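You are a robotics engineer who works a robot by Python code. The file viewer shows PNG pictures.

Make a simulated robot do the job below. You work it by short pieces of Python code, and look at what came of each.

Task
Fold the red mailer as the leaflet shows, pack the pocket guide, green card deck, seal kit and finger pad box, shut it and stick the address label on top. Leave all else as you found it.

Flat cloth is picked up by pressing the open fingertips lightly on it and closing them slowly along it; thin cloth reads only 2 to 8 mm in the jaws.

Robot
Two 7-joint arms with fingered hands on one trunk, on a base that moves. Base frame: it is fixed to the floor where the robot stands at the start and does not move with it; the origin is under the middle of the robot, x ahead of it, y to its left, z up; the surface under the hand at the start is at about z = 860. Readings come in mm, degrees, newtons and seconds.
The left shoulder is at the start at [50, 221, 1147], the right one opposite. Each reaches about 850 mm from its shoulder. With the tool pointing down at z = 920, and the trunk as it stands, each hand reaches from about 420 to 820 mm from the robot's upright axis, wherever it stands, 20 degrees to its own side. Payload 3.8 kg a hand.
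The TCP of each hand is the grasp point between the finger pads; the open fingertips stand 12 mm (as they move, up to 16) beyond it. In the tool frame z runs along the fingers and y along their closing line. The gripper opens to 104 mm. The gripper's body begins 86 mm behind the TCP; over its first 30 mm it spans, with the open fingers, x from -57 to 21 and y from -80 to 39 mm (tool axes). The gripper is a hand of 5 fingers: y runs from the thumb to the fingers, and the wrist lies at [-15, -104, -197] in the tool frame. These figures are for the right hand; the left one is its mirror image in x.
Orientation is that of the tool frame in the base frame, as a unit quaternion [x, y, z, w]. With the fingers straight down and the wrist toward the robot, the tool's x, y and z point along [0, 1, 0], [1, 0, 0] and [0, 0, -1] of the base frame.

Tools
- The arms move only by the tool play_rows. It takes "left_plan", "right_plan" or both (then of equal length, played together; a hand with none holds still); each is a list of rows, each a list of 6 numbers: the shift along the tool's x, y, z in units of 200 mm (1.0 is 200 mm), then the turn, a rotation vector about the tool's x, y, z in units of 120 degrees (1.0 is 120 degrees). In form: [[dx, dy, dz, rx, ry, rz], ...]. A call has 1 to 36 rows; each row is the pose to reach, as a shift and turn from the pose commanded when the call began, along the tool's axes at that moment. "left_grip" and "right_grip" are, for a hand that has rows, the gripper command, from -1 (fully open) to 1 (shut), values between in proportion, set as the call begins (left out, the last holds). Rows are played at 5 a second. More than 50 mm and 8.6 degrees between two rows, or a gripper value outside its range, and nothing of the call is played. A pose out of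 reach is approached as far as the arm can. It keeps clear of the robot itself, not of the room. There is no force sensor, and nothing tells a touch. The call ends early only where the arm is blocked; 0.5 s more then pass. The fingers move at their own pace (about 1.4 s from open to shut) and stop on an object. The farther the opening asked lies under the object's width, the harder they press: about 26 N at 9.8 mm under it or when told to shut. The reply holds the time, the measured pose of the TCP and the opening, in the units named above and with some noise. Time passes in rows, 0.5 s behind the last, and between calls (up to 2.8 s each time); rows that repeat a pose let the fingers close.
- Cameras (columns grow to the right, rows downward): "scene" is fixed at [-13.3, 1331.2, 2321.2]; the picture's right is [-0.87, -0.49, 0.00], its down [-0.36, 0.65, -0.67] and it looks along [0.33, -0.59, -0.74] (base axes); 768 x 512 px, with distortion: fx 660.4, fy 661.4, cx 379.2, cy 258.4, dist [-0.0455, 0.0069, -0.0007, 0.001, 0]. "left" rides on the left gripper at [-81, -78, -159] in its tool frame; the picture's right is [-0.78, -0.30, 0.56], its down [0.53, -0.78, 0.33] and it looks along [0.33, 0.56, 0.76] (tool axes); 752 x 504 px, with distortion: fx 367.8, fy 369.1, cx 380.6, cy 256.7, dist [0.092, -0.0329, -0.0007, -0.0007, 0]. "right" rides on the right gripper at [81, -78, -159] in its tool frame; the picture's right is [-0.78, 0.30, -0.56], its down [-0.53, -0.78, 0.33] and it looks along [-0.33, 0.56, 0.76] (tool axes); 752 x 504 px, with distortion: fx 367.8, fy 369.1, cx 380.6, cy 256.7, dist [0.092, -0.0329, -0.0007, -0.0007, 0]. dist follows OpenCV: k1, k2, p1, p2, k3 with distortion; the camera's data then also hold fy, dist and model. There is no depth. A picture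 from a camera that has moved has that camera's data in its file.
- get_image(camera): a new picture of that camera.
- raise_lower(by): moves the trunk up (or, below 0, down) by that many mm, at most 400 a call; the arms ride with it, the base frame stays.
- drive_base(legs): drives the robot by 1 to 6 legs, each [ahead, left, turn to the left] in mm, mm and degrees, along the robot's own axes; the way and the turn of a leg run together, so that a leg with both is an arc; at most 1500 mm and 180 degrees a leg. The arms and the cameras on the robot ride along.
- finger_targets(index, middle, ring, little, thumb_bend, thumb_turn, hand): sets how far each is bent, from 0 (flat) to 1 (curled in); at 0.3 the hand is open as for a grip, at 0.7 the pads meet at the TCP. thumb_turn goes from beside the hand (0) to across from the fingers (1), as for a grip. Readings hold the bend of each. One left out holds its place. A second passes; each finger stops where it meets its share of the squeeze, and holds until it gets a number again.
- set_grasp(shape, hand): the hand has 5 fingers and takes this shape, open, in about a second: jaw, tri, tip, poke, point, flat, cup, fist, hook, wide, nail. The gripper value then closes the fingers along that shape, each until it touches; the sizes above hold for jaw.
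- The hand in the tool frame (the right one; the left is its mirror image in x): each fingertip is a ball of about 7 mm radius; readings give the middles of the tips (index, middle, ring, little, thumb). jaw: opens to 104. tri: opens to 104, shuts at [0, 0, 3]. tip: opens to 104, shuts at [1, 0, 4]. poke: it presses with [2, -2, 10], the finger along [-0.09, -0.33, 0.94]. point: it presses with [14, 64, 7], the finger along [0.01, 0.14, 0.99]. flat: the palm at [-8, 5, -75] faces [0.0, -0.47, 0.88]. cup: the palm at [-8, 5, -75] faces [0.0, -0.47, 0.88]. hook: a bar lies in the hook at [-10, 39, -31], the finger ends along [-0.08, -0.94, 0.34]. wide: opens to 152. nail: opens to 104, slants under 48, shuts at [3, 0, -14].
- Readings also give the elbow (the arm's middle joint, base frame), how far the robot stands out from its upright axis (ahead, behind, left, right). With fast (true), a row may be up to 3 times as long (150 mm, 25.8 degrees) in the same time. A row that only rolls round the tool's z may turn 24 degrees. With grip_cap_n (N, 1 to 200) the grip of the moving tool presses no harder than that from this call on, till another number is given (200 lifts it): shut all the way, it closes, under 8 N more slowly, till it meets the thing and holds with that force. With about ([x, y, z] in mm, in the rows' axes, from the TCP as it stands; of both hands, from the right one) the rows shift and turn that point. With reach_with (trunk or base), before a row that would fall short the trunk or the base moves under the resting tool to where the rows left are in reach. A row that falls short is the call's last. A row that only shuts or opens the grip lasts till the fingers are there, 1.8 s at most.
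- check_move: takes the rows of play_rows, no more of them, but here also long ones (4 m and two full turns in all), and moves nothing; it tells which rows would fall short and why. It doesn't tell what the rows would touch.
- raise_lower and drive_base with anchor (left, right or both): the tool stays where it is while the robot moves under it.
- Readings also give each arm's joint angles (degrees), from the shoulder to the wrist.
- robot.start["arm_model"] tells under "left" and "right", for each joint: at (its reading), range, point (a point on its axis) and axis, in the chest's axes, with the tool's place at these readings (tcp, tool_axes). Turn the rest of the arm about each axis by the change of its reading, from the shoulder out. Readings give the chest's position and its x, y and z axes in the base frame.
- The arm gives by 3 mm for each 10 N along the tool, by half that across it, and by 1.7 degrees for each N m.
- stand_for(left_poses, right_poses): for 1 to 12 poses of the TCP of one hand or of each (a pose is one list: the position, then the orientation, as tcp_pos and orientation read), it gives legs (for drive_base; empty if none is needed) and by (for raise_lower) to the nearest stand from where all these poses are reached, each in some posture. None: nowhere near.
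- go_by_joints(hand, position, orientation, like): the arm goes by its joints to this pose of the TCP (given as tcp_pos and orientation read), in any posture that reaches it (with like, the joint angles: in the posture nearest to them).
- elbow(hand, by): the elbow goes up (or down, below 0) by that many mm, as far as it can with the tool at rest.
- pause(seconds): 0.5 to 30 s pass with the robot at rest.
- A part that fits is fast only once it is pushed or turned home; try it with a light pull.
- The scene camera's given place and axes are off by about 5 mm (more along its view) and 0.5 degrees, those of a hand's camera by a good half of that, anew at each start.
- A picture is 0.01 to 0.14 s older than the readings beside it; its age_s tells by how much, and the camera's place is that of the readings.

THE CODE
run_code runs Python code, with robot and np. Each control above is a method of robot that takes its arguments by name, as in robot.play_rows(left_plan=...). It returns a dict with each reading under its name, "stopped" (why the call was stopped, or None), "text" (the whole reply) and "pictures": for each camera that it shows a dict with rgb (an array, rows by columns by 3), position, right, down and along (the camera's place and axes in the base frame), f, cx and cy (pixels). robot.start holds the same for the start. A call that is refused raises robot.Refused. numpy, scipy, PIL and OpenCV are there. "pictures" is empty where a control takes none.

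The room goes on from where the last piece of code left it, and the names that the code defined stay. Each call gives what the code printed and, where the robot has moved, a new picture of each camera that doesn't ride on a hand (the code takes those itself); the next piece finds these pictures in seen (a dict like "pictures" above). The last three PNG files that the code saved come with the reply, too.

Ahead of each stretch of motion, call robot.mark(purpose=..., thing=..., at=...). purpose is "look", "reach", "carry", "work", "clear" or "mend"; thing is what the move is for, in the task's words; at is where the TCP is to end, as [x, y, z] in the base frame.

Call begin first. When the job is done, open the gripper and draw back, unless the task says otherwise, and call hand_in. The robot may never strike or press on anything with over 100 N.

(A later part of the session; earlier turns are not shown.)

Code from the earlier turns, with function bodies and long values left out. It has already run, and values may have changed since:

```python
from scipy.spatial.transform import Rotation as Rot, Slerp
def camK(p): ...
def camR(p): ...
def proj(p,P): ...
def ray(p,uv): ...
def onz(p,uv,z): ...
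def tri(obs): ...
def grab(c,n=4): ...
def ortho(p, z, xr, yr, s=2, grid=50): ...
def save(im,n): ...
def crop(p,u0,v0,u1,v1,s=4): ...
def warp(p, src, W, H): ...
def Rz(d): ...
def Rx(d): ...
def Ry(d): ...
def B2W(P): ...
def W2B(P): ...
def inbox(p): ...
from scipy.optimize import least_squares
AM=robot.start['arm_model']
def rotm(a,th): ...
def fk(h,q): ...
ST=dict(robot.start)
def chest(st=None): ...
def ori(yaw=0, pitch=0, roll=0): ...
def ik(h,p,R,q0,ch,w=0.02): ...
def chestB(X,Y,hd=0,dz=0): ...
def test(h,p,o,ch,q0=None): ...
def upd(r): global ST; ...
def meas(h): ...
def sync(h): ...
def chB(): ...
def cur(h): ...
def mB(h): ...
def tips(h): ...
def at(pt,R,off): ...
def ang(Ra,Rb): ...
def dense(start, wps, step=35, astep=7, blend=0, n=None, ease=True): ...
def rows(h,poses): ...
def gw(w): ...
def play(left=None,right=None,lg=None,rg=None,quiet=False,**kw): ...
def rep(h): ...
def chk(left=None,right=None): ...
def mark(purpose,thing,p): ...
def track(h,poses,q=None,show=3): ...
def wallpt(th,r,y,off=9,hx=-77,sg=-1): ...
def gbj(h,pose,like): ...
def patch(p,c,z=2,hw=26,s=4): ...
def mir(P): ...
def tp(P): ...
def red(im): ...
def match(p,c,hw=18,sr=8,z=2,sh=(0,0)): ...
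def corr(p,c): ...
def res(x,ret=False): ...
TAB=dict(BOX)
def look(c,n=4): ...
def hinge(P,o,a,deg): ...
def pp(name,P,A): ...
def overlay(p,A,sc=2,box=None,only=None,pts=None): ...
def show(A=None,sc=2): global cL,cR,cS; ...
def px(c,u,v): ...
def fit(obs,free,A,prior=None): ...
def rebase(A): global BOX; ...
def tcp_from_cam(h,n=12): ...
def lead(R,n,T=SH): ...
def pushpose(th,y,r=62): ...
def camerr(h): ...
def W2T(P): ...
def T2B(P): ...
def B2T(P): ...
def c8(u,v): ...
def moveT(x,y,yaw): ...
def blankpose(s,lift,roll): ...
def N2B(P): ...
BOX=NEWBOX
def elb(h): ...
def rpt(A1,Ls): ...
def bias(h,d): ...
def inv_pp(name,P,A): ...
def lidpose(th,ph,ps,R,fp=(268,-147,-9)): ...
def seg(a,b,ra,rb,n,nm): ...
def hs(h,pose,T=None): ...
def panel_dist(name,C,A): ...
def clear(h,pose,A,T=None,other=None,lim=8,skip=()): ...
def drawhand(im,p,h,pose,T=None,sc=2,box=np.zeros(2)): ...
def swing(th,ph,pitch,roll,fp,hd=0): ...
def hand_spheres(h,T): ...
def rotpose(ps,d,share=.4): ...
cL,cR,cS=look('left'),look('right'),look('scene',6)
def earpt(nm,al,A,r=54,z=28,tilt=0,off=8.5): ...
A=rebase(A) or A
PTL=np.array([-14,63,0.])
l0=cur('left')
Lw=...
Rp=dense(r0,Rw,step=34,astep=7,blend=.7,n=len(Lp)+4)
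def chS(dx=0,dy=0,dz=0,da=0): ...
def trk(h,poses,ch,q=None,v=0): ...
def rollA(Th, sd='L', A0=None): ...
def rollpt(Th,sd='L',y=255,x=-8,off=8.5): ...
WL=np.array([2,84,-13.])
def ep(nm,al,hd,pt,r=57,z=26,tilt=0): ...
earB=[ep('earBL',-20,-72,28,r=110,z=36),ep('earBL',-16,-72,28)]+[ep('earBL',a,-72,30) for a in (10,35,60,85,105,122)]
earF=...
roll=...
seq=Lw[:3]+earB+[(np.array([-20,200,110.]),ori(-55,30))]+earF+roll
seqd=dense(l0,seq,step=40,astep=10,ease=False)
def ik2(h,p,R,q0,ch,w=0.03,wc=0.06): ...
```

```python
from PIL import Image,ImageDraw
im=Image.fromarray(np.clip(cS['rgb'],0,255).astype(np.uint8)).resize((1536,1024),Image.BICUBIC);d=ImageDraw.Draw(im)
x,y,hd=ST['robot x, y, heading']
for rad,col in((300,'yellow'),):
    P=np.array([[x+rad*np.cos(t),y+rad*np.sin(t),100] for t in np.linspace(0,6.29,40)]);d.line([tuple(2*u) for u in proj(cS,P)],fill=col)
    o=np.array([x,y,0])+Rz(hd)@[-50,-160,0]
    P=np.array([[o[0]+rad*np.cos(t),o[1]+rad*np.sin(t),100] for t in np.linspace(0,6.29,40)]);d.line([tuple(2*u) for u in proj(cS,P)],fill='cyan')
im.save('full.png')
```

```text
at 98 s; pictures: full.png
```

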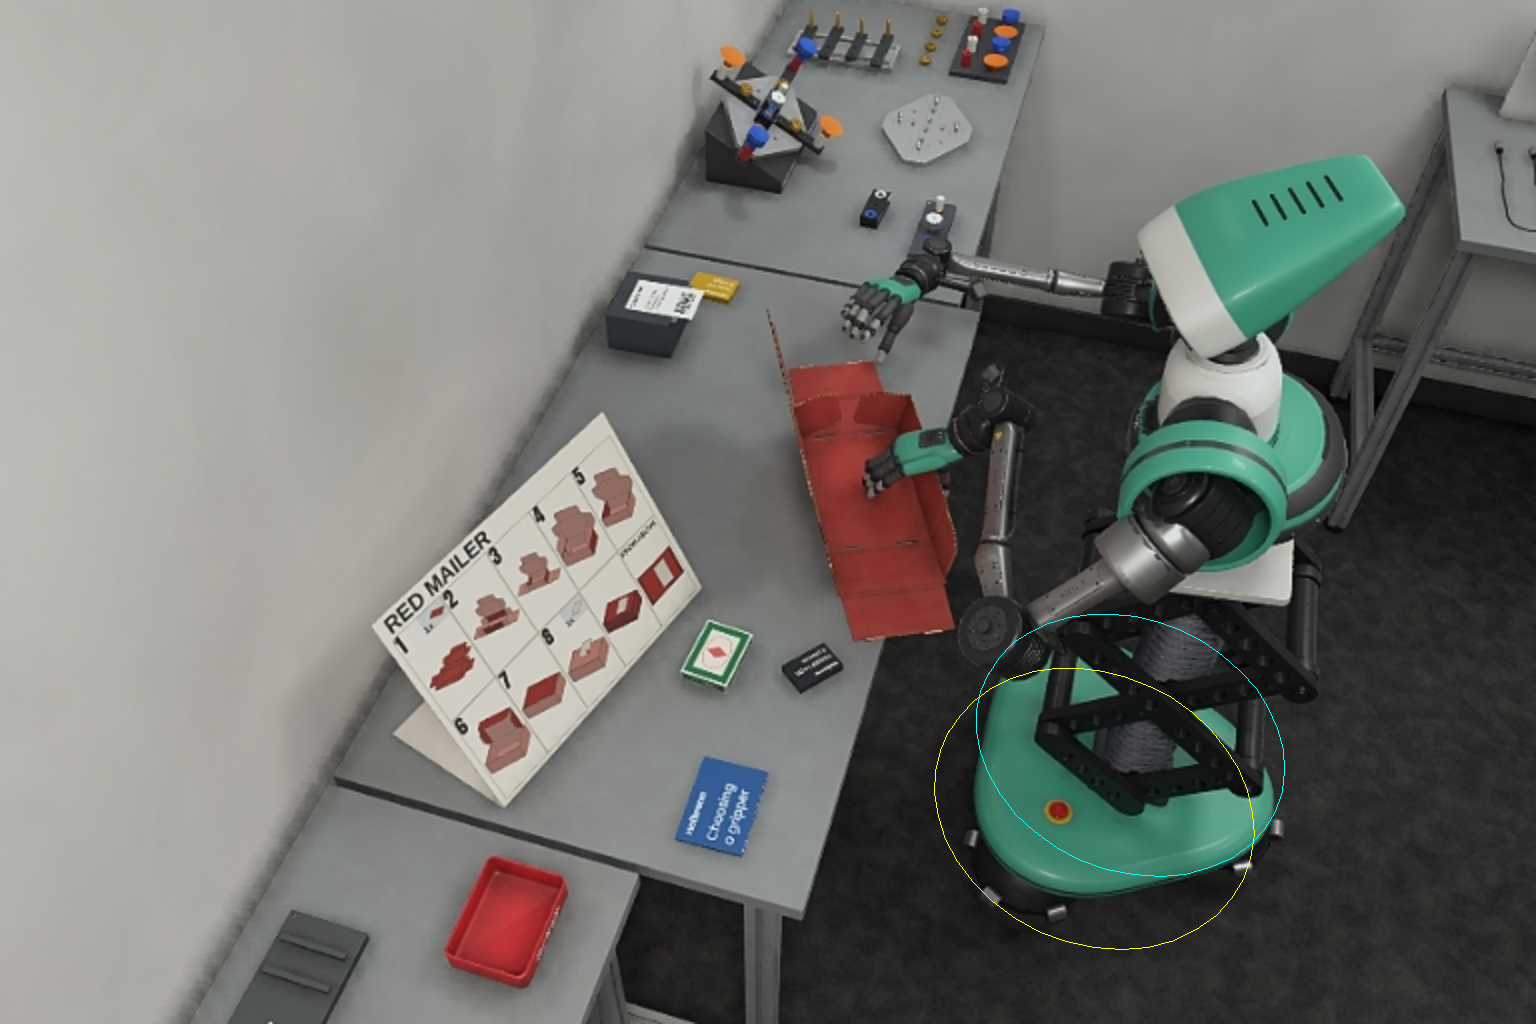

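```python
l0=cur('left');r0=cur('right')
Lp=dense(l0,[(l0[0]+[0,0,55],ori(-16,8)),(l0[0]+[8,25,112],ori(-26,14))],step=36,astep=7,blend=.6)
Rp=dense(r0,[(np.array([-58,-232,120.]),ori(36,42)),(np.array([-60,-205,140.]),ori(25,30))],step=36,astep=7,blend=.6,n=len(Lp))
print(len(Lp));track('left',Lp);track('right',Rp)
mark('clear','mailer',Lp[-1][0])
r=play(Lp,Rp)
if not r['stopped']:
    mark('reach','left ears of the mailer',Lp[-1][0]+[-60,-20,0])
    r=upd(robot.drive_base(legs=[[-25,-155,15]]));sync('left');sync('right');print(r['text'][:200]);rep('left');rep('right');print(ST['robot x, y, heading'])
    show(A)
```

```text
5
0 [-61.  13.  16.] e0.0 [  50.   26.  -65.  126.    8. -108.   76.] el [-102.  362.   90.]
3 [-55.  32. 100.] e0.0 [  55.   31.  -58.  137.   14. -110.   68.] el [-82. 379. 118.]
4 [-53.  38. 114.] e0.0 [  56.   33.  -56.  139.   16. -108.   66.] el [-79. 389. 124.]
0 [ -53. -238.   81.] e0.0 [ 29.  48. -17.  86. 136. -61. -83.] el [-510. -284.  108.]
3 [ -59. -212.  135.] e0.0 [ 37.  69. -28. 113. 109. -36. -36.] el [-551. -326.  195.]
4 [ -60. -205.  140.] e0.0 [ 41.  70. -30. 116.  99. -37. -24.] el [-548. -329.  203.]
left t 99.8 tcp [-54.6  36.7 113.6] err [-1.9 -0.9  0.1] aerr 0.4 w 93.7 q [  56.   33.  -57.  140.   16. -108.   66.]
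   tips [[-8.5, 7.2, 123.1], [-0.7, 22.4, 123.4], [5.1, 37.6, 126.6], [8.0, 53.8, 144.7], [-103.1, 60.7, 97.5]]
right t 99.8 tcp [ -62.  -205.1  139.1] err [-2.  -0.1 -0.9] aerr 0.2 w 102.2 q [ 42.  72. -33. 117. 100. -35. -25.]
   tips [[-17.5, -177.8, 165.4], [-9.8, -193.0, 164.9], [-2.8, -207.9, 167.9], [-8.1, -227.5, 184.5], [-107.1, -226.7, 108.1]]
t: 101.2
left_tcp_pos: [434.9, 12.1, 973.2]
left_orientation: [0.52, 0.845, 0.107, 0.062]
left_grip_width: 93.7
left_shape: jaw
left_bend: [0.33, 0.33, 0.33, 0.37, 0.35, 0.98]
left_fingertips: [[-6.3,
left t 101.2 tcp [-105.4   -0.3  113.2] err [0. 0. 0.] aerr 0.0 w 93.7 q [  56.   33.  -57.  140.   16. -108.   66.]
   tips [[-53.4, -17.4, 122.7], [-49.6, -0.7, 123.0], [-47.7, 15.4, 126.3], [-52.7, 31.8, 141.7], [-158.3, 10.8, 97.1]]
right t 101.2 tcp [ -52.1 -233.9  140.3] err [0. 0. 0.] aerr 0.0 w 102.2 q [ 42.  72. -33. 117. 101. -35. -25.]
   tips [[-15.8, -196.5, 166.8], [-4.6, -209.2, 166.3], [6.0, -221.9, 169.1], [5.8, -242.3, 185.6], [-90.3, -266.0, 109.1]]
[80.7, -225.9, 27.8]
at 101 s; pictures: scene, l.png, r.png, s.png
```

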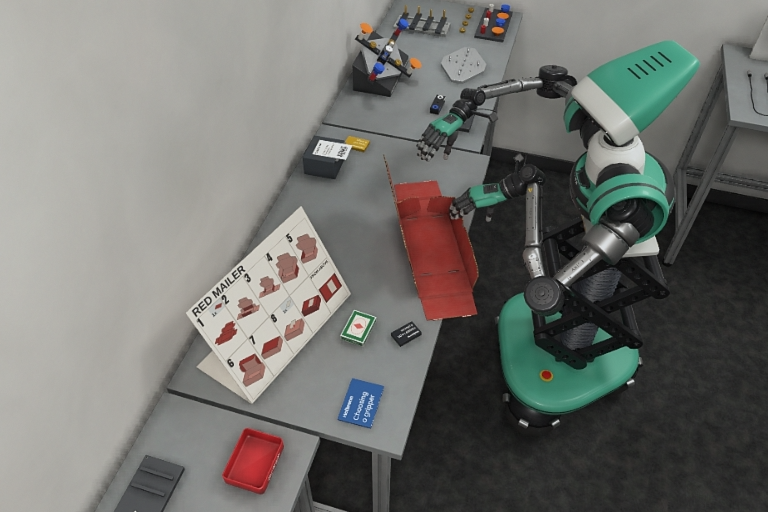

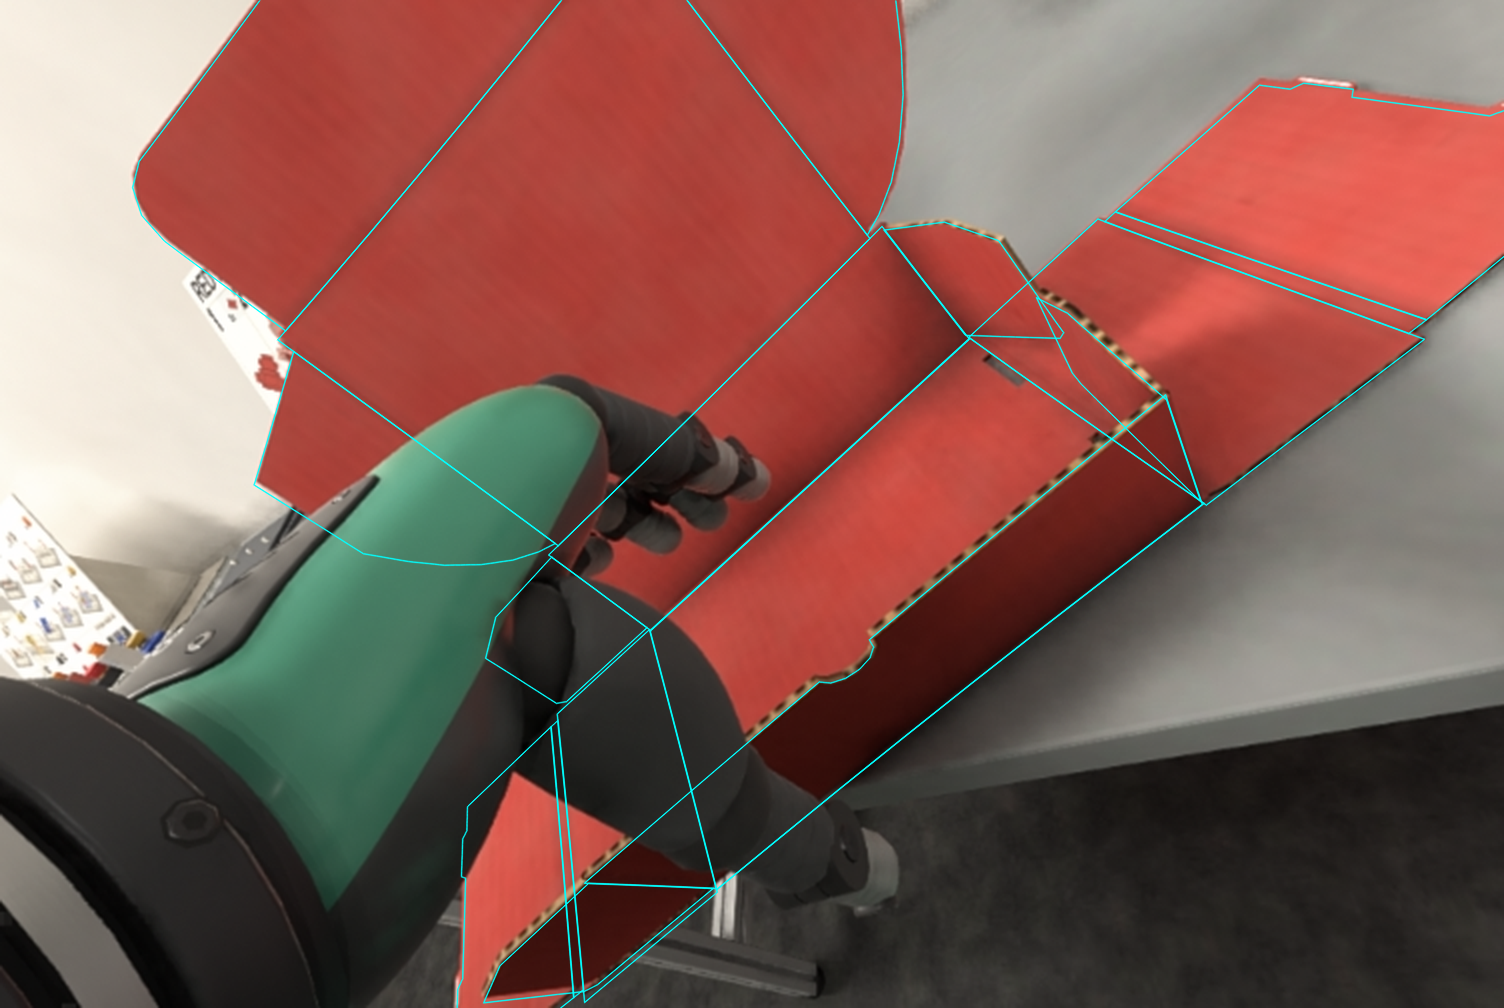

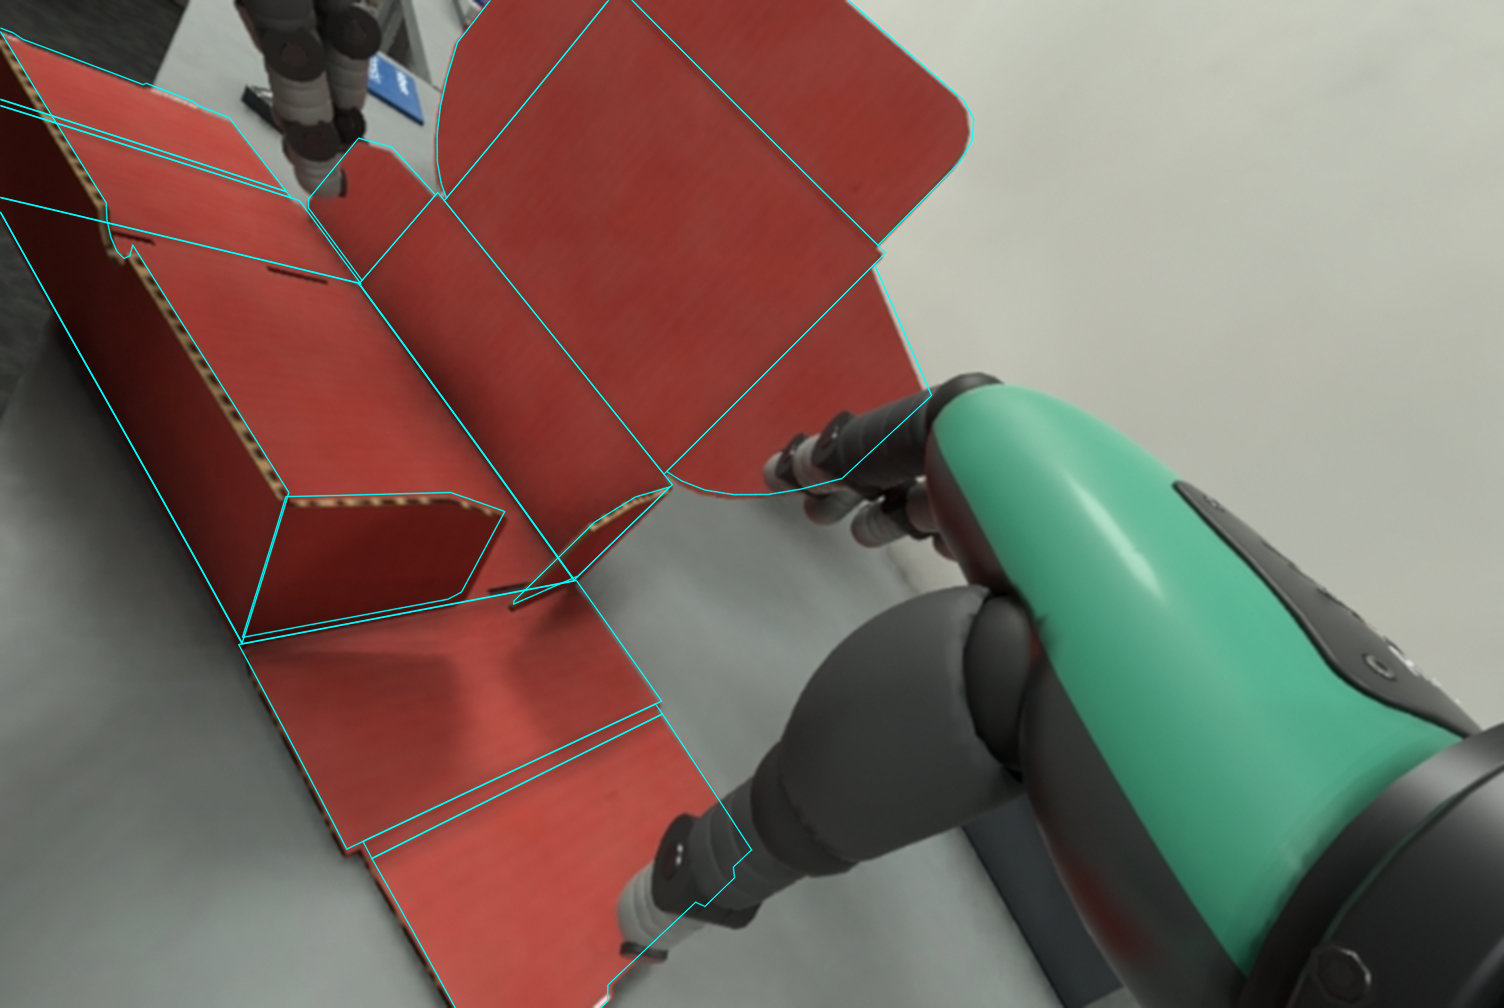

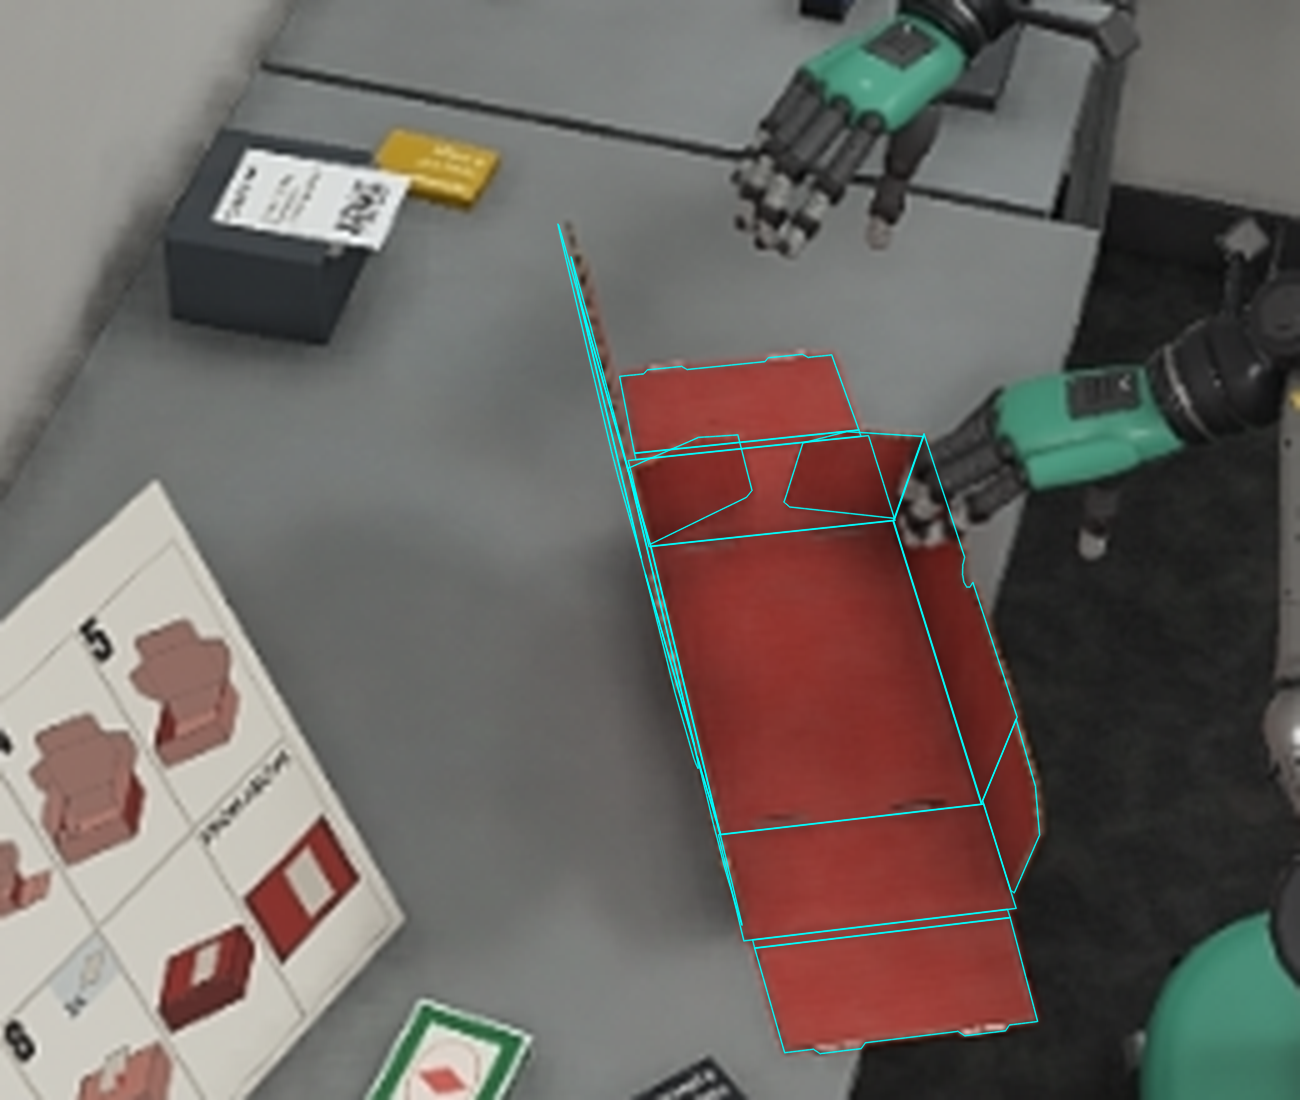

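```python
mark('reach','left back ear of the mailer',ep('earBL',-16,-72,28)[0])
r=upd(robot.set_grasp(shape='point',hand='left'));print(ST['left_fingertips'])
TPL=np.array(ST['left_fingertips'])
l0=cur('left');r0=cur('right')
Lw=[(np.array([-75,150,135.]),ori(-35,22)),at([30,250,75],ori(-68,28),PTL),ep('earBL',-19,-72,28,r=100,z=34),ep('earBL',-16,-72,28)]
Lp=dense(l0,Lw,step=40,astep=8,blend=.6)
HOLD_R=(np.array([-77,-12,7.]),ori(0,2))
Rw=[(np.array([-74,-110,135.]),ori(18,12)),(np.array([-80,-14,112.]),ori(0,2)),(np.array([-79,-12,30.]),ori(0,2)),HOLD_R]
Rp=dense(r0,Rw,step=34,astep=7,blend=.6,n=len(Lp))
print(len(Lp),len(Rp))
ql=track('left',Lp);qr=track('right',Rp)
for i in range(len(Rp)):
    a=Lp[min(i,len(Lp)-1)];b=Rp[i]
    print(i,a[0].round(),clear('left',a,A,other=hs('right',b)),b[0].round(),clear('right',b,A))
EB=[]
for al in (0,20,40,60,80,100,112,122):
    p,B=earpt('earBL',al,A,57,26,tilt=np.interp(al,[0,60,122],[0,2,2]));ps=at(p,ori(-72,30),PTL);EB.append(ps)
    print(al,p.round(),clear('left',ps,B,other=hs('right',HOLD_R)))
track('left',EB,ql,show=2);chk(Lp,Rp)
```

```text
[[-13.9, 64.0, 0.3], [9.9, -8.1, -51.5], [24.2, -9.2, -58.2], [38.9, -10.1, -61.3], [-18.0, 33.2, -26.3]]
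15 15
0 [-102.   18.  116.] e0.5 [  55.   38.  -54.  142.   18. -104.   64.] el [-225.  362.  131.]
1 [-94.  54. 121.] e19.0 [ 54.  48. -48. 142.  30. -93.  59.] el [-242.  409.  155.]
2 [-87.  90. 126.] e27.6 [ 59.  68. -49. 142.  45. -71.  55.] el [-282.  476.  220.]
3 [-80. 126. 132.] e24.6 [ 68.  87. -59. 142.  56. -47.  46.] el [-346.  516.  279.]
4 [-68. 159. 128.] e8.5 [ 69.  99. -65. 142.  61. -30.  35.] el [-397.  529.  306.]
6 [-34. 217.  97.] e0.0 [ 77. 101. -81. 127. 118. -20. -36.] el [-411.  531.  301.]
9 [ 21. 298.  48.] e0.0 [ 82.  87. -92.  90. 161. -50. -93.] el [-348.  517.  274.]
12 [108. 270.   1.] e0.0 [ 78.  63. -88.  58. 162. -61. -98.] el [-248.  453.  232.]
14 [103. 228.  -9.] e0.0 [ 77.  62. -89.  65. 161. -54. -97.] el [-247.  451.  229.]
0 [ -54. -223.  140.] e0.0 [ 44.  71. -34. 119.  94. -36. -16.] el [-490. -478.  212.]
3 [ -66. -157.  137.] e0.0 [ 53.  58. -40. 129.  57. -58.  25.] el [-433. -454.  182.]
6 [-75. -89. 130.] e0.0 [ 63.  39. -51. 128.  41. -85.  45.] el [-349. -397.  163.]
9 [-79. -22. 110.] e0.0 [  68.   20.  -61.  119.   33. -103.   61.] el [-289. -318.  158.]
12 [-79. -12.  44.] e0.0 [ 63.  21. -67. 117.  26. -96.  64.] el [-305. -318.  133.]
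14 [-77. -12.   7.] e0.0 [ 60.  22. -70. 115.  22. -92.  65.] el [-315. -321.  122.]
0 [-102.   18.  116.] {} [ -54. -223.  140.] {}
1 [-94.  54. 121.] {} [ -58. -201.  139.] {}
2 [-87.  90. 126.] {} [ -62. -179.  138.] {}
3 [-80. 126. 132.] {} [ -66. -157.  137.] {}
4 [-68. 159. 128.] {} [ -70. -135.  136.] {}
5 [-51. 188. 113.] {} [ -73. -112.  134.] {}
6 [-34. 217.  97.] {} [-75. -89. 130.] {}
7 [-16. 245.  81.] {} [-77. -66. 124.] {}
8 [  2. 274.  64.] {} [-78. -42. 119.] {}
9 [ 21. 298.  48.] {} [-79. -22. 110.] {}
10 [ 48. 296.  32.] {} [-80. -14.  92.] {}
11 [ 79. 284.  16.] {} [-79. -13.  68.] {}
12 [108. 270.   1.] {} [-79. -12.  44.] {}
13 [111. 244.  -7.] {} [-78. -12.  19.] {'thumbB>front-': 7}
14 [103. 228.  -9.] {'indexP>earBL-': 2, 'indexM>earBL-': 6, 'thumbT>earBL-': 8} [-77. -12.   7.] {'indexT>base+': -3, 'middleT>base+': -3, 'ringT>base+': -1, 'thumbB>front-': 2, 'indexT>table': -2, 'middleT>table': -2, 'ringT>table': 0}
0 [ 92. 175.  24.] {'indexP>earBL+': -1, 'indexM>earBL+': -7, 'indexM>earBL-': -6, 'indexT>earBL-': -3}
20 [ 72. 175.  29.] {'indexP>earBL-': 2, 'indexM>earBL-': -2, 'indexT>earBL-': -1}
40 [ 53. 167.  32.] {'indexM>earBL-': 2, 'indexT>earBL-': -1}
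60 [ 38. 154.  35.] {'indexM>earBL-': 6, 'indexT>earBL-': -1}
80 [ 29. 136.  37.] {'indexT>earBL-': -1}
100 [ 26. 117.  37.] {'indexT>earBL-': -1}
112 [ 27. 105.  37.] {'indexT>earBL-': -2}
122 [30. 95. 36.] {'indexT>earBL-': -1}
0 [ 88. 231.  -7.] e0.0 [ 73.  65. -84.  69. 162. -53. -99.] el [-261.  463.  225.]
2 [ 50. 223.   1.] e0.0 [ 71.  73. -84.  82. 162. -48. -98.] el [-291.  487.  238.]
4 [ 25. 193.   5.] e0.0 [ 71.  76. -85.  92. 161. -41. -96.] el [-302.  494.  244.]
6 [ 24. 161.   5.] e0.0 [ 72.  74. -85.  95. 159. -36. -93.] el [-293.  488.  240.]
7 [ 27. 151.   5.] e0.0 [ 72.  72. -86.  95. 158. -35. -92.] el [-288.  484.  238.]
left hand would fall short: row 2, 3, 4, 5, 6, 7, 8, 9, 10 (row 2: joint 4 at its end (1 is at the shoulder); short by 26.0 mm and 4.0 degrees; another posture of the arm reaches the last pose; with reach_with the robot looks for a place from which the rows are in reach)
left fingertips at the last pose, as now bent (base frame): [[494.0, 281.0, 880.0], [434.0, 349.0, 892.0], [437.0, 365.0, 897.0], [444.0, 376.0, 899.0], [459.0, 299.0, 888.0]]
right fingertips at the last pose, as now bent (base frame): [[506.0, 63.0, 865.0], [517.0, 50.0, 864.0], [528.0, 38.0, 867.0], [534.0, 24.0, 887.0], [417.0, -14.0, 862.0]]
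at 103 s; pictures: scene
```

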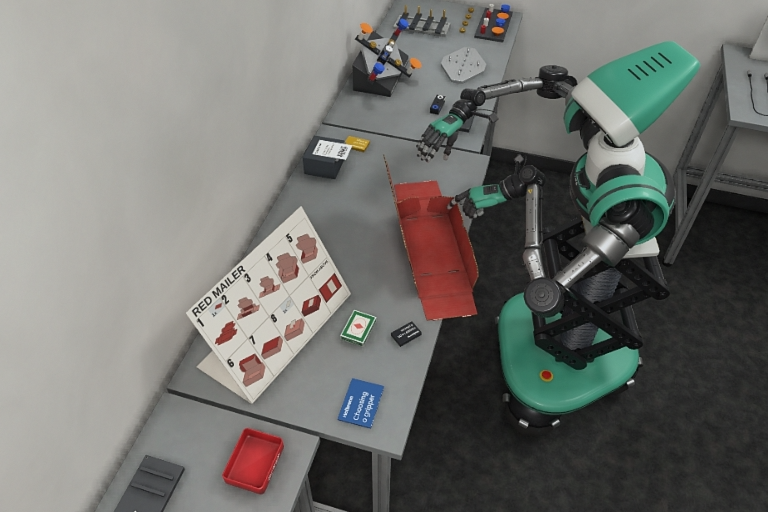

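```python
GOODS={'fpb':(T2B([-48,382,0]),45,20),'deck':(T2B([82,405,0]),60,20),'guide':(T2B([0,615,0]),78,8)}
def gclear(h,pose,T=None):
    C,r,n=hs(h,pose,T);o={}
    for k,(c,rad,ht) in GOODS.items():
        d=np.hypot(np.maximum(0,np.linalg.norm(C[:,:2]-c[:2],axis=1)-rad),np.maximum(0,C[:,2]-ht))-r
        if d.min()<20:o[k]=(n[d.argmin()],round(d.min()))
    return o
Lw=[(np.array([-50,50,112.]),ori(-20,16)),(np.array([-5,175,100.]),ori(-45,24)),at([62,238,58],ori(-68,26),PTL),ep('earBL',-19,-72,25,r=92,z=36),ep('earBL',-16,-72,25,z=29)]
Lp=dense(l0,Lw,step=38,astep=8,blend=.6)
Rp=dense(r0,Rw,step=34,astep=7,blend=.6,n=len(Lp)+1)
print(len(Lp),len(Rp))
ql=track('left',Lp)
for i in range(len(Rp)):
    a=Lp[min(i,len(Lp)-1)];b=Rp[i]
    print(i,a[0].round(),clear('left',a,A,other=hs('right',b)),gclear('left',a),b[0].round())
EB=[]
for al in (0,20,40,60,80,100,112,122):
    p,B=earpt('earBL',al,A,57,np.interp(al,[0,60],[29,26]),tilt=np.interp(al,[0,60,122],[0,2,2]));ps=at(p,ori(np.interp(al,[0,60,122],[-72,-68,-68]),26),PTL);EB.append(ps)
    print(al,p.round(),clear('left',ps,B,other=hs('right',HOLD_R)),gclear('left',ps))
EBd=dense(Lp[-1],EB,step=16,astep=8)
chk(Lp+EBd)
```

```text
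14 15
0 [-92.  12. 113.] e0.0 [  55.   37.  -55.  139.   18. -103.   64.] el [-222.  355.  130.]
3 [-32. 100. 107.] e0.0 [ 44.  70. -39. 138.  40. -58.  48.] el [-307.  487.  206.]
6 [  6. 198.  87.] e0.0 [ 41.  92. -45. 119. 113. -20. -30.] el [-365.  522.  289.]
9 [ 49. 283.  36.] e0.0 [ 41.  78. -43.  85. 144. -52. -81.] el [-329.  505.  232.]
12 [111. 245.  -1.] e0.0 [ 56.  57. -49.  61. 131. -63. -83.] el [-255.  440.  182.]
13 [103. 229.  -3.] e0.0 [ 55.  58. -50.  66. 131. -60. -81.] el [-261.  445.  181.]
0 [-92.  12. 113.] {} {} [ -54. -223.  140.]
1 [-65.  37. 112.] {} {} [ -58. -201.  139.]
2 [-45.  66. 110.] {} {} [ -62. -179.  138.]
3 [-32. 100. 107.] {} {} [ -66. -157.  137.]
4 [-20. 134. 104.] {} {} [ -70. -135.  136.]
5 [ -7. 167. 100.] {} {} [ -73. -112.  134.]
6 [  6. 198.  87.] {} {} [-75. -89. 130.]
7 [ 20. 227.  70.] {} {} [-77. -66. 124.]
8 [ 35. 256.  53.] {} {} [-78. -42. 119.]
9 [ 49. 283.  36.] {} {} [-79. -22. 110.]
10 [ 73. 285.  22.] {} {} [-80. -14.  92.]
11 [102. 269.   8.] {} {'fpb': ('ringP', 19)} [-79. -13.  68.]
12 [111. 245.  -1.] {} {'fpb': ('middleT', 14)} [-79. -12.  44.]
13 [103. 229.  -3.] {'indexP>earBL-': 4, 'indexM>earBL-': 6, 'thumbT>earBL-': 7} {'fpb': ('ringT', 18)} [-78. -12.  19.]
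14 [103. 229.  -3.] {'indexP>earBL-': 4, 'indexM>earBL-': 6, 'thumbT>earBL-': 7} {'fpb': ('ringT', 18)} [-77. -12.   7.]
0 [ 92. 175.  27.] {'indexP>earBL+': -1, 'indexM>earBL+': -9, 'indexM>earBL-': -6, 'indexT>earBL-': -3} {}
20 [ 72. 175.  30.] {'indexP>earBL-': 1, 'indexM>earBL-': -3, 'indexT>earBL-': -2} {}
40 [ 54. 167.  33.] {'indexP>earBL-': 6, 'indexM>earBL-': 1, 'indexT>earBL-': -1} {}
60 [ 38. 154.  35.] {'indexM>earBL-': 4, 'indexT>earBL-': -1} {}
80 [ 29. 136.  37.] {'indexM>earBL-': 7, 'indexT>earBL-': -1} {}
100 [ 26. 117.  37.] {'indexT>earBL-': -1} {}
112 [ 27. 105.  37.] {'indexT>earBL-': -2} {}
122 [30. 95. 36.] {'indexT>earBL-': -2} {}
every row is in reach
left fingertips at the last pose, as now bent (base frame): [[481.0, 174.0, 896.0], [416.0, 238.0, 911.0], [419.0, 254.0, 916.0], [425.0, 266.0, 918.0], [445.0, 190.0, 906.0]]
at 103 s; pictures: scene
```

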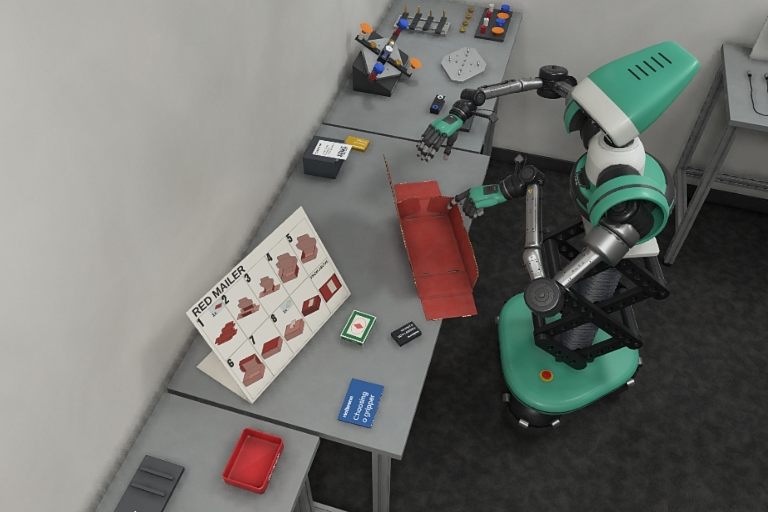

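```python
Lw=[(np.array([-50,50,112.]),ori(-20,16)),(np.array([-5,175,100.]),ori(-45,24)),at([62,238,62],ori(-68,26),PTL),ep('earBL',-19,-72,25,r=92,z=40),ep('earBL',-16,-72,25,z=32)]
Lp=dense(l0,Lw,step=38,astep=8,blend=.6,n=16)
Rp=dense(r0,Rw[:-1],step=34,astep=7,blend=.6,n=14)+[(np.array([-78,-12,15.]),ori(0,2)),HOLD_R]
r=play(Lp,Rp,rg=gw(100));show(A)
```

```text
left t 106.6 tcp [104.5 231.7   0.6] err [0.7 2.7 0.7] aerr 0.3 w 95.9 q [ 52.  56. -44.  65. 128. -62. -80.]
   tips [[109.1, 173.6, 27.2], [104.2, 264.1, 49.7], [117.6, 273.5, 53.5], [128.4, 278.1, 56.8], [92.8, 210.8, 38.3]]
right t 106.6 tcp [-75.8 -10.8  10.3] err [1.2 1.2 3.3] aerr 1.2 w 97.3 q [ 61.  22. -71. 115.  21. -92.  66.]
   tips [[-19.8, -5.6, 10.8], [-19.0, -21.7, 10.7], [-18.6, -38.9, 12.0], [-21.3, -54.5, 32.9], [-133.4, -10.6, 5.2]]
at 107 s; pictures: scene, l.png, r.png, s.png
```

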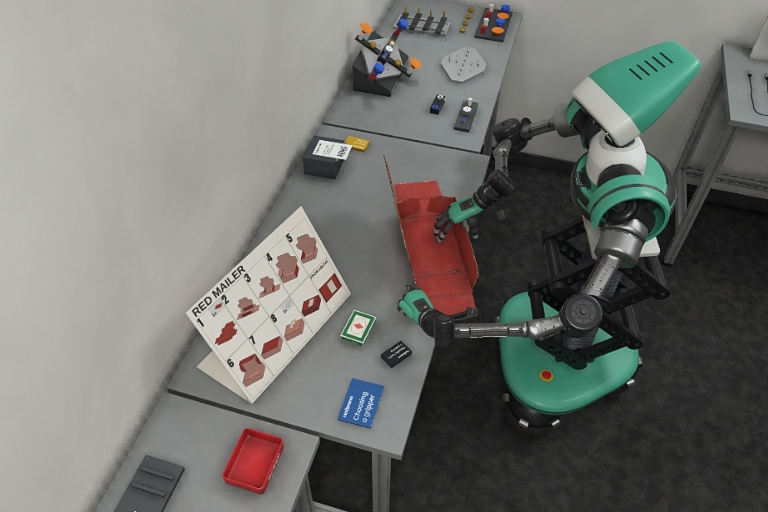

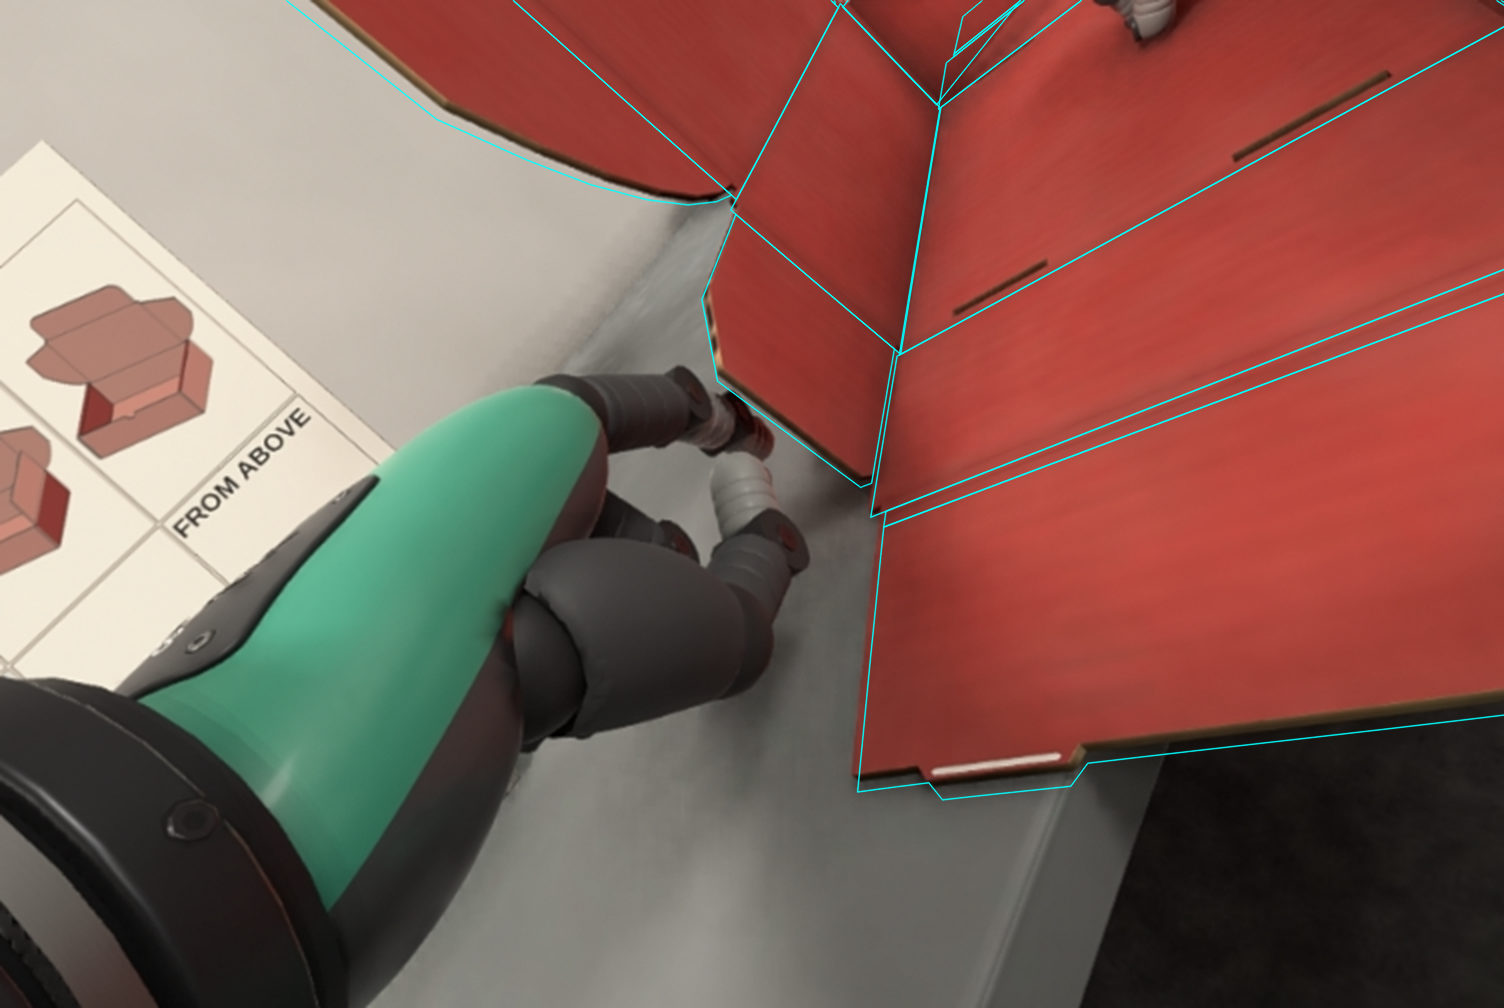

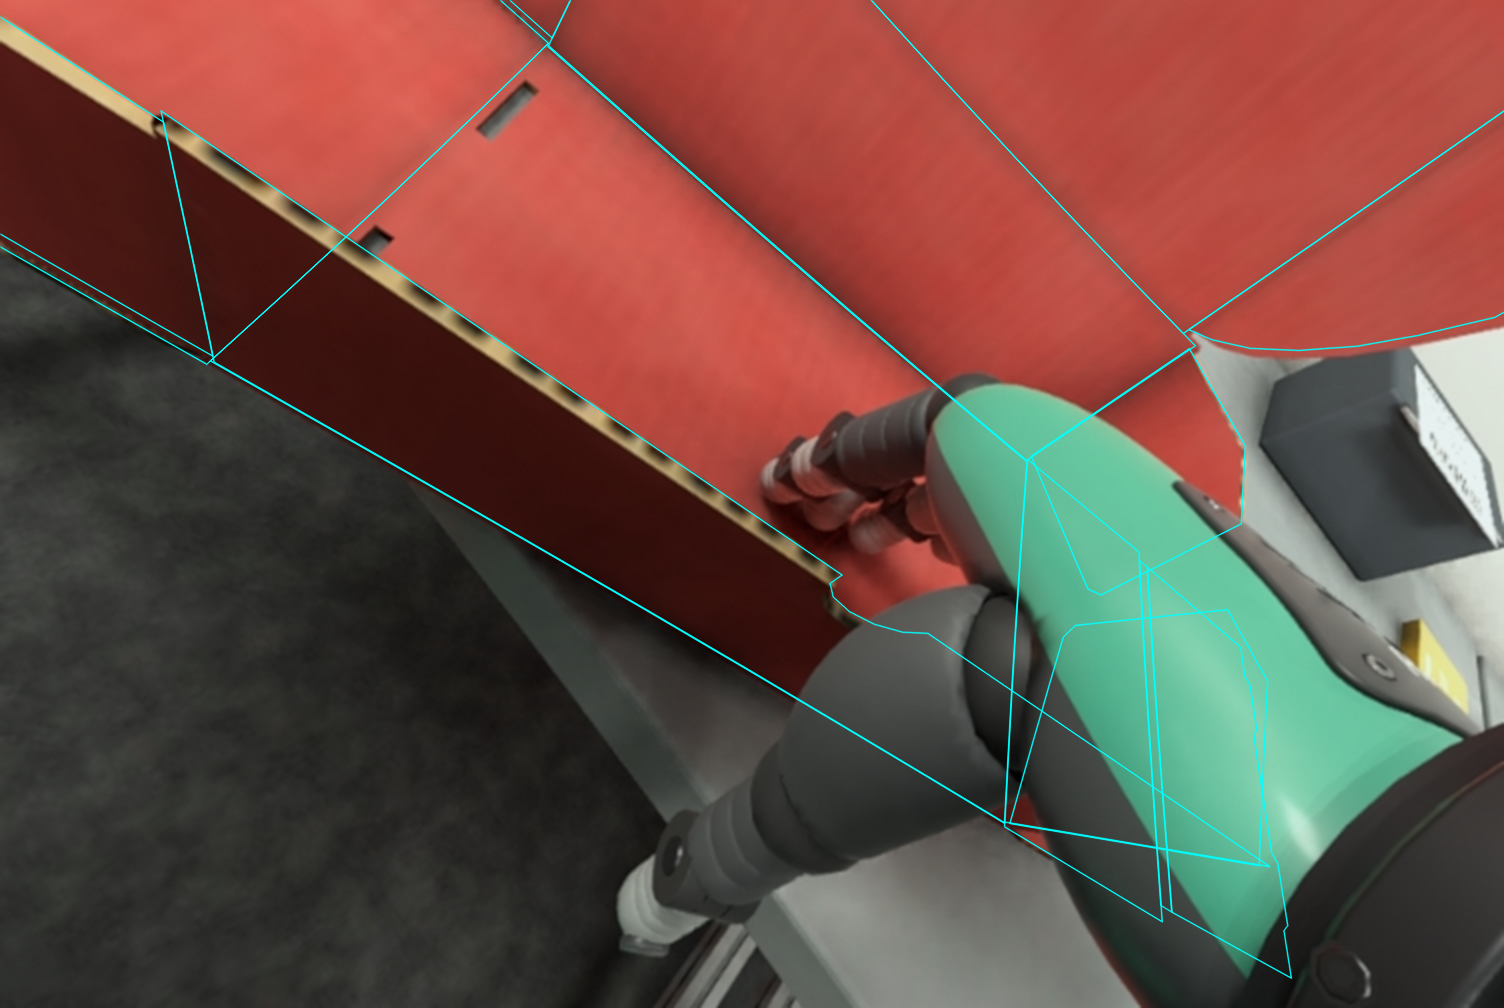

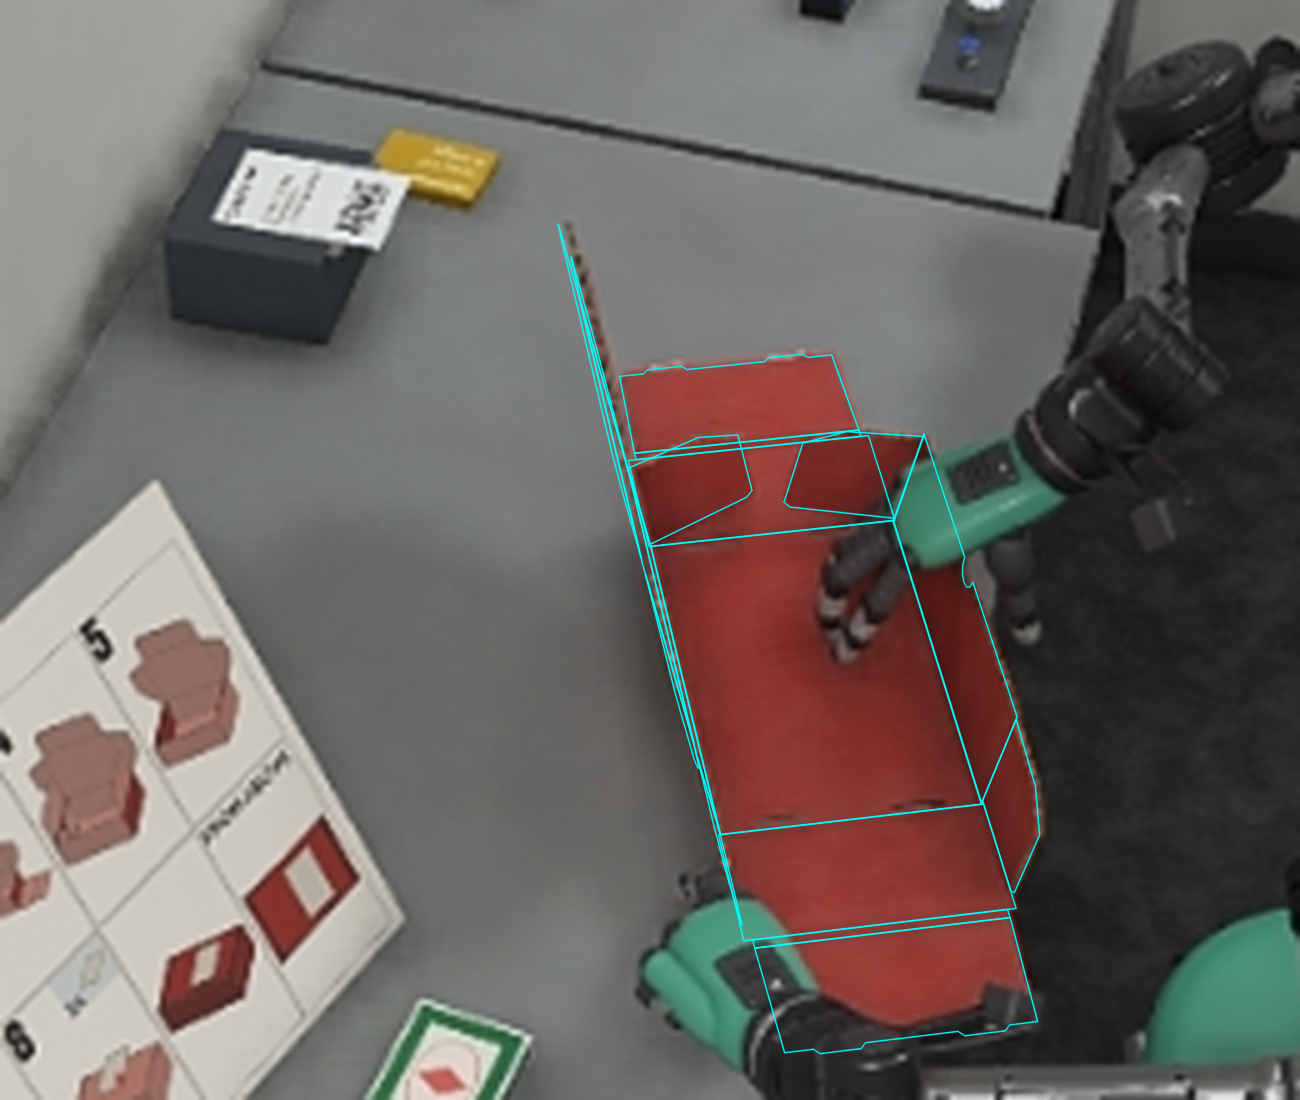

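```python
def inT(p):
    q=dict(p);q['position']=W2T(p['position'])
    for k in('right','down','along'):q[k]=np.asarray(p[k])@Rz(TAB['a'])
    return q
im=ortho(inT(cS),15,(-180,200),(200,720),s=2.4);save(im,'o')
save(crop(cS,330,270,480,400,8),'c')
print(ST['left_bend'],ST['left_fingertips'])
for i,a in enumerate(Lp):
    C,r_,n=hs('left',a);T=B2T(C);k=np.argmin(T[:,2]-r_);m=[j for j in range(len(n)) if n[j][:3] in('mid','rin','lit')];k2=m[np.argmin((T[:,2]-r_)[m])]
    print(i,B2T(a[0]).round(),n[k],T[k].round(),n[k2],T[k2].round())
```

```text
[0.29, 1.0, 1.0, 1.0, 0.98, 0.87] [[-13.8, 62.6, 0.0], [9.6, -7.1, -57.6], [25.3, -9.8, -63.1], [37.0, -9.3, -66.5], [-17.8, 30.7, -27.2]]
0 [-128.   11.  113.] indexT [-66.  10. 129.] middleP [-112.   25.  151.]
1 [-116.   40.  112.] indexT [-54.  35. 129.] middleP [-100.   53.  150.]
2 [-108.   70.  111.] indexT [-47.  61. 129.] middleP [-92.  81. 150.]
3 [-109.  101.  109.] indexT [-50.  86. 128.] middleP [-93. 111. 148.]
4 [-112.  132.  106.] indexT [-56. 111. 128.] middleP [-96. 141. 145.]
5 [-115.  163.  103.] indexT [-62. 137. 127.] ringP [-102.  188.  143.]
6 [-118.  194.   99.] indexT [-68. 162. 124.] ringP [-103.  217.  139.]
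7 [-118.  223.   88.] indexT [-72. 187. 113.] ringP [-102.  245.  128.]
8 [-118.  252.   74.] indexT [-75. 212. 100.] ringP [-100.  272.  114.]
9 [-118.  280.   60.] indexT [-78. 237.  86.] ringP [-99. 299. 100.]
10 [-118.  308.   46.] indexT [-82. 262.  73.] ringP [-97. 326.  86.]
11 [-109.  328.   33.] indexT [-77. 279.  60.] ringP [-87. 344.  73.]
12 [-83. 330.  21.] indexT [-53. 281.  48.] ringP [-61. 346.  61.]
13 [-56. 327.   9.] indexT [-26. 277.  36.] ringP [-33. 342.  50.]
14 [-43. 309.   2.] indexT [-14. 258.  28.] ringP [-20. 323.  42.]
15 [-44. 293.  -0.] indexT [-15. 242.  26.] ringP [-20. 307.  40.]
at 107 s; pictures: o.png, c.png
```

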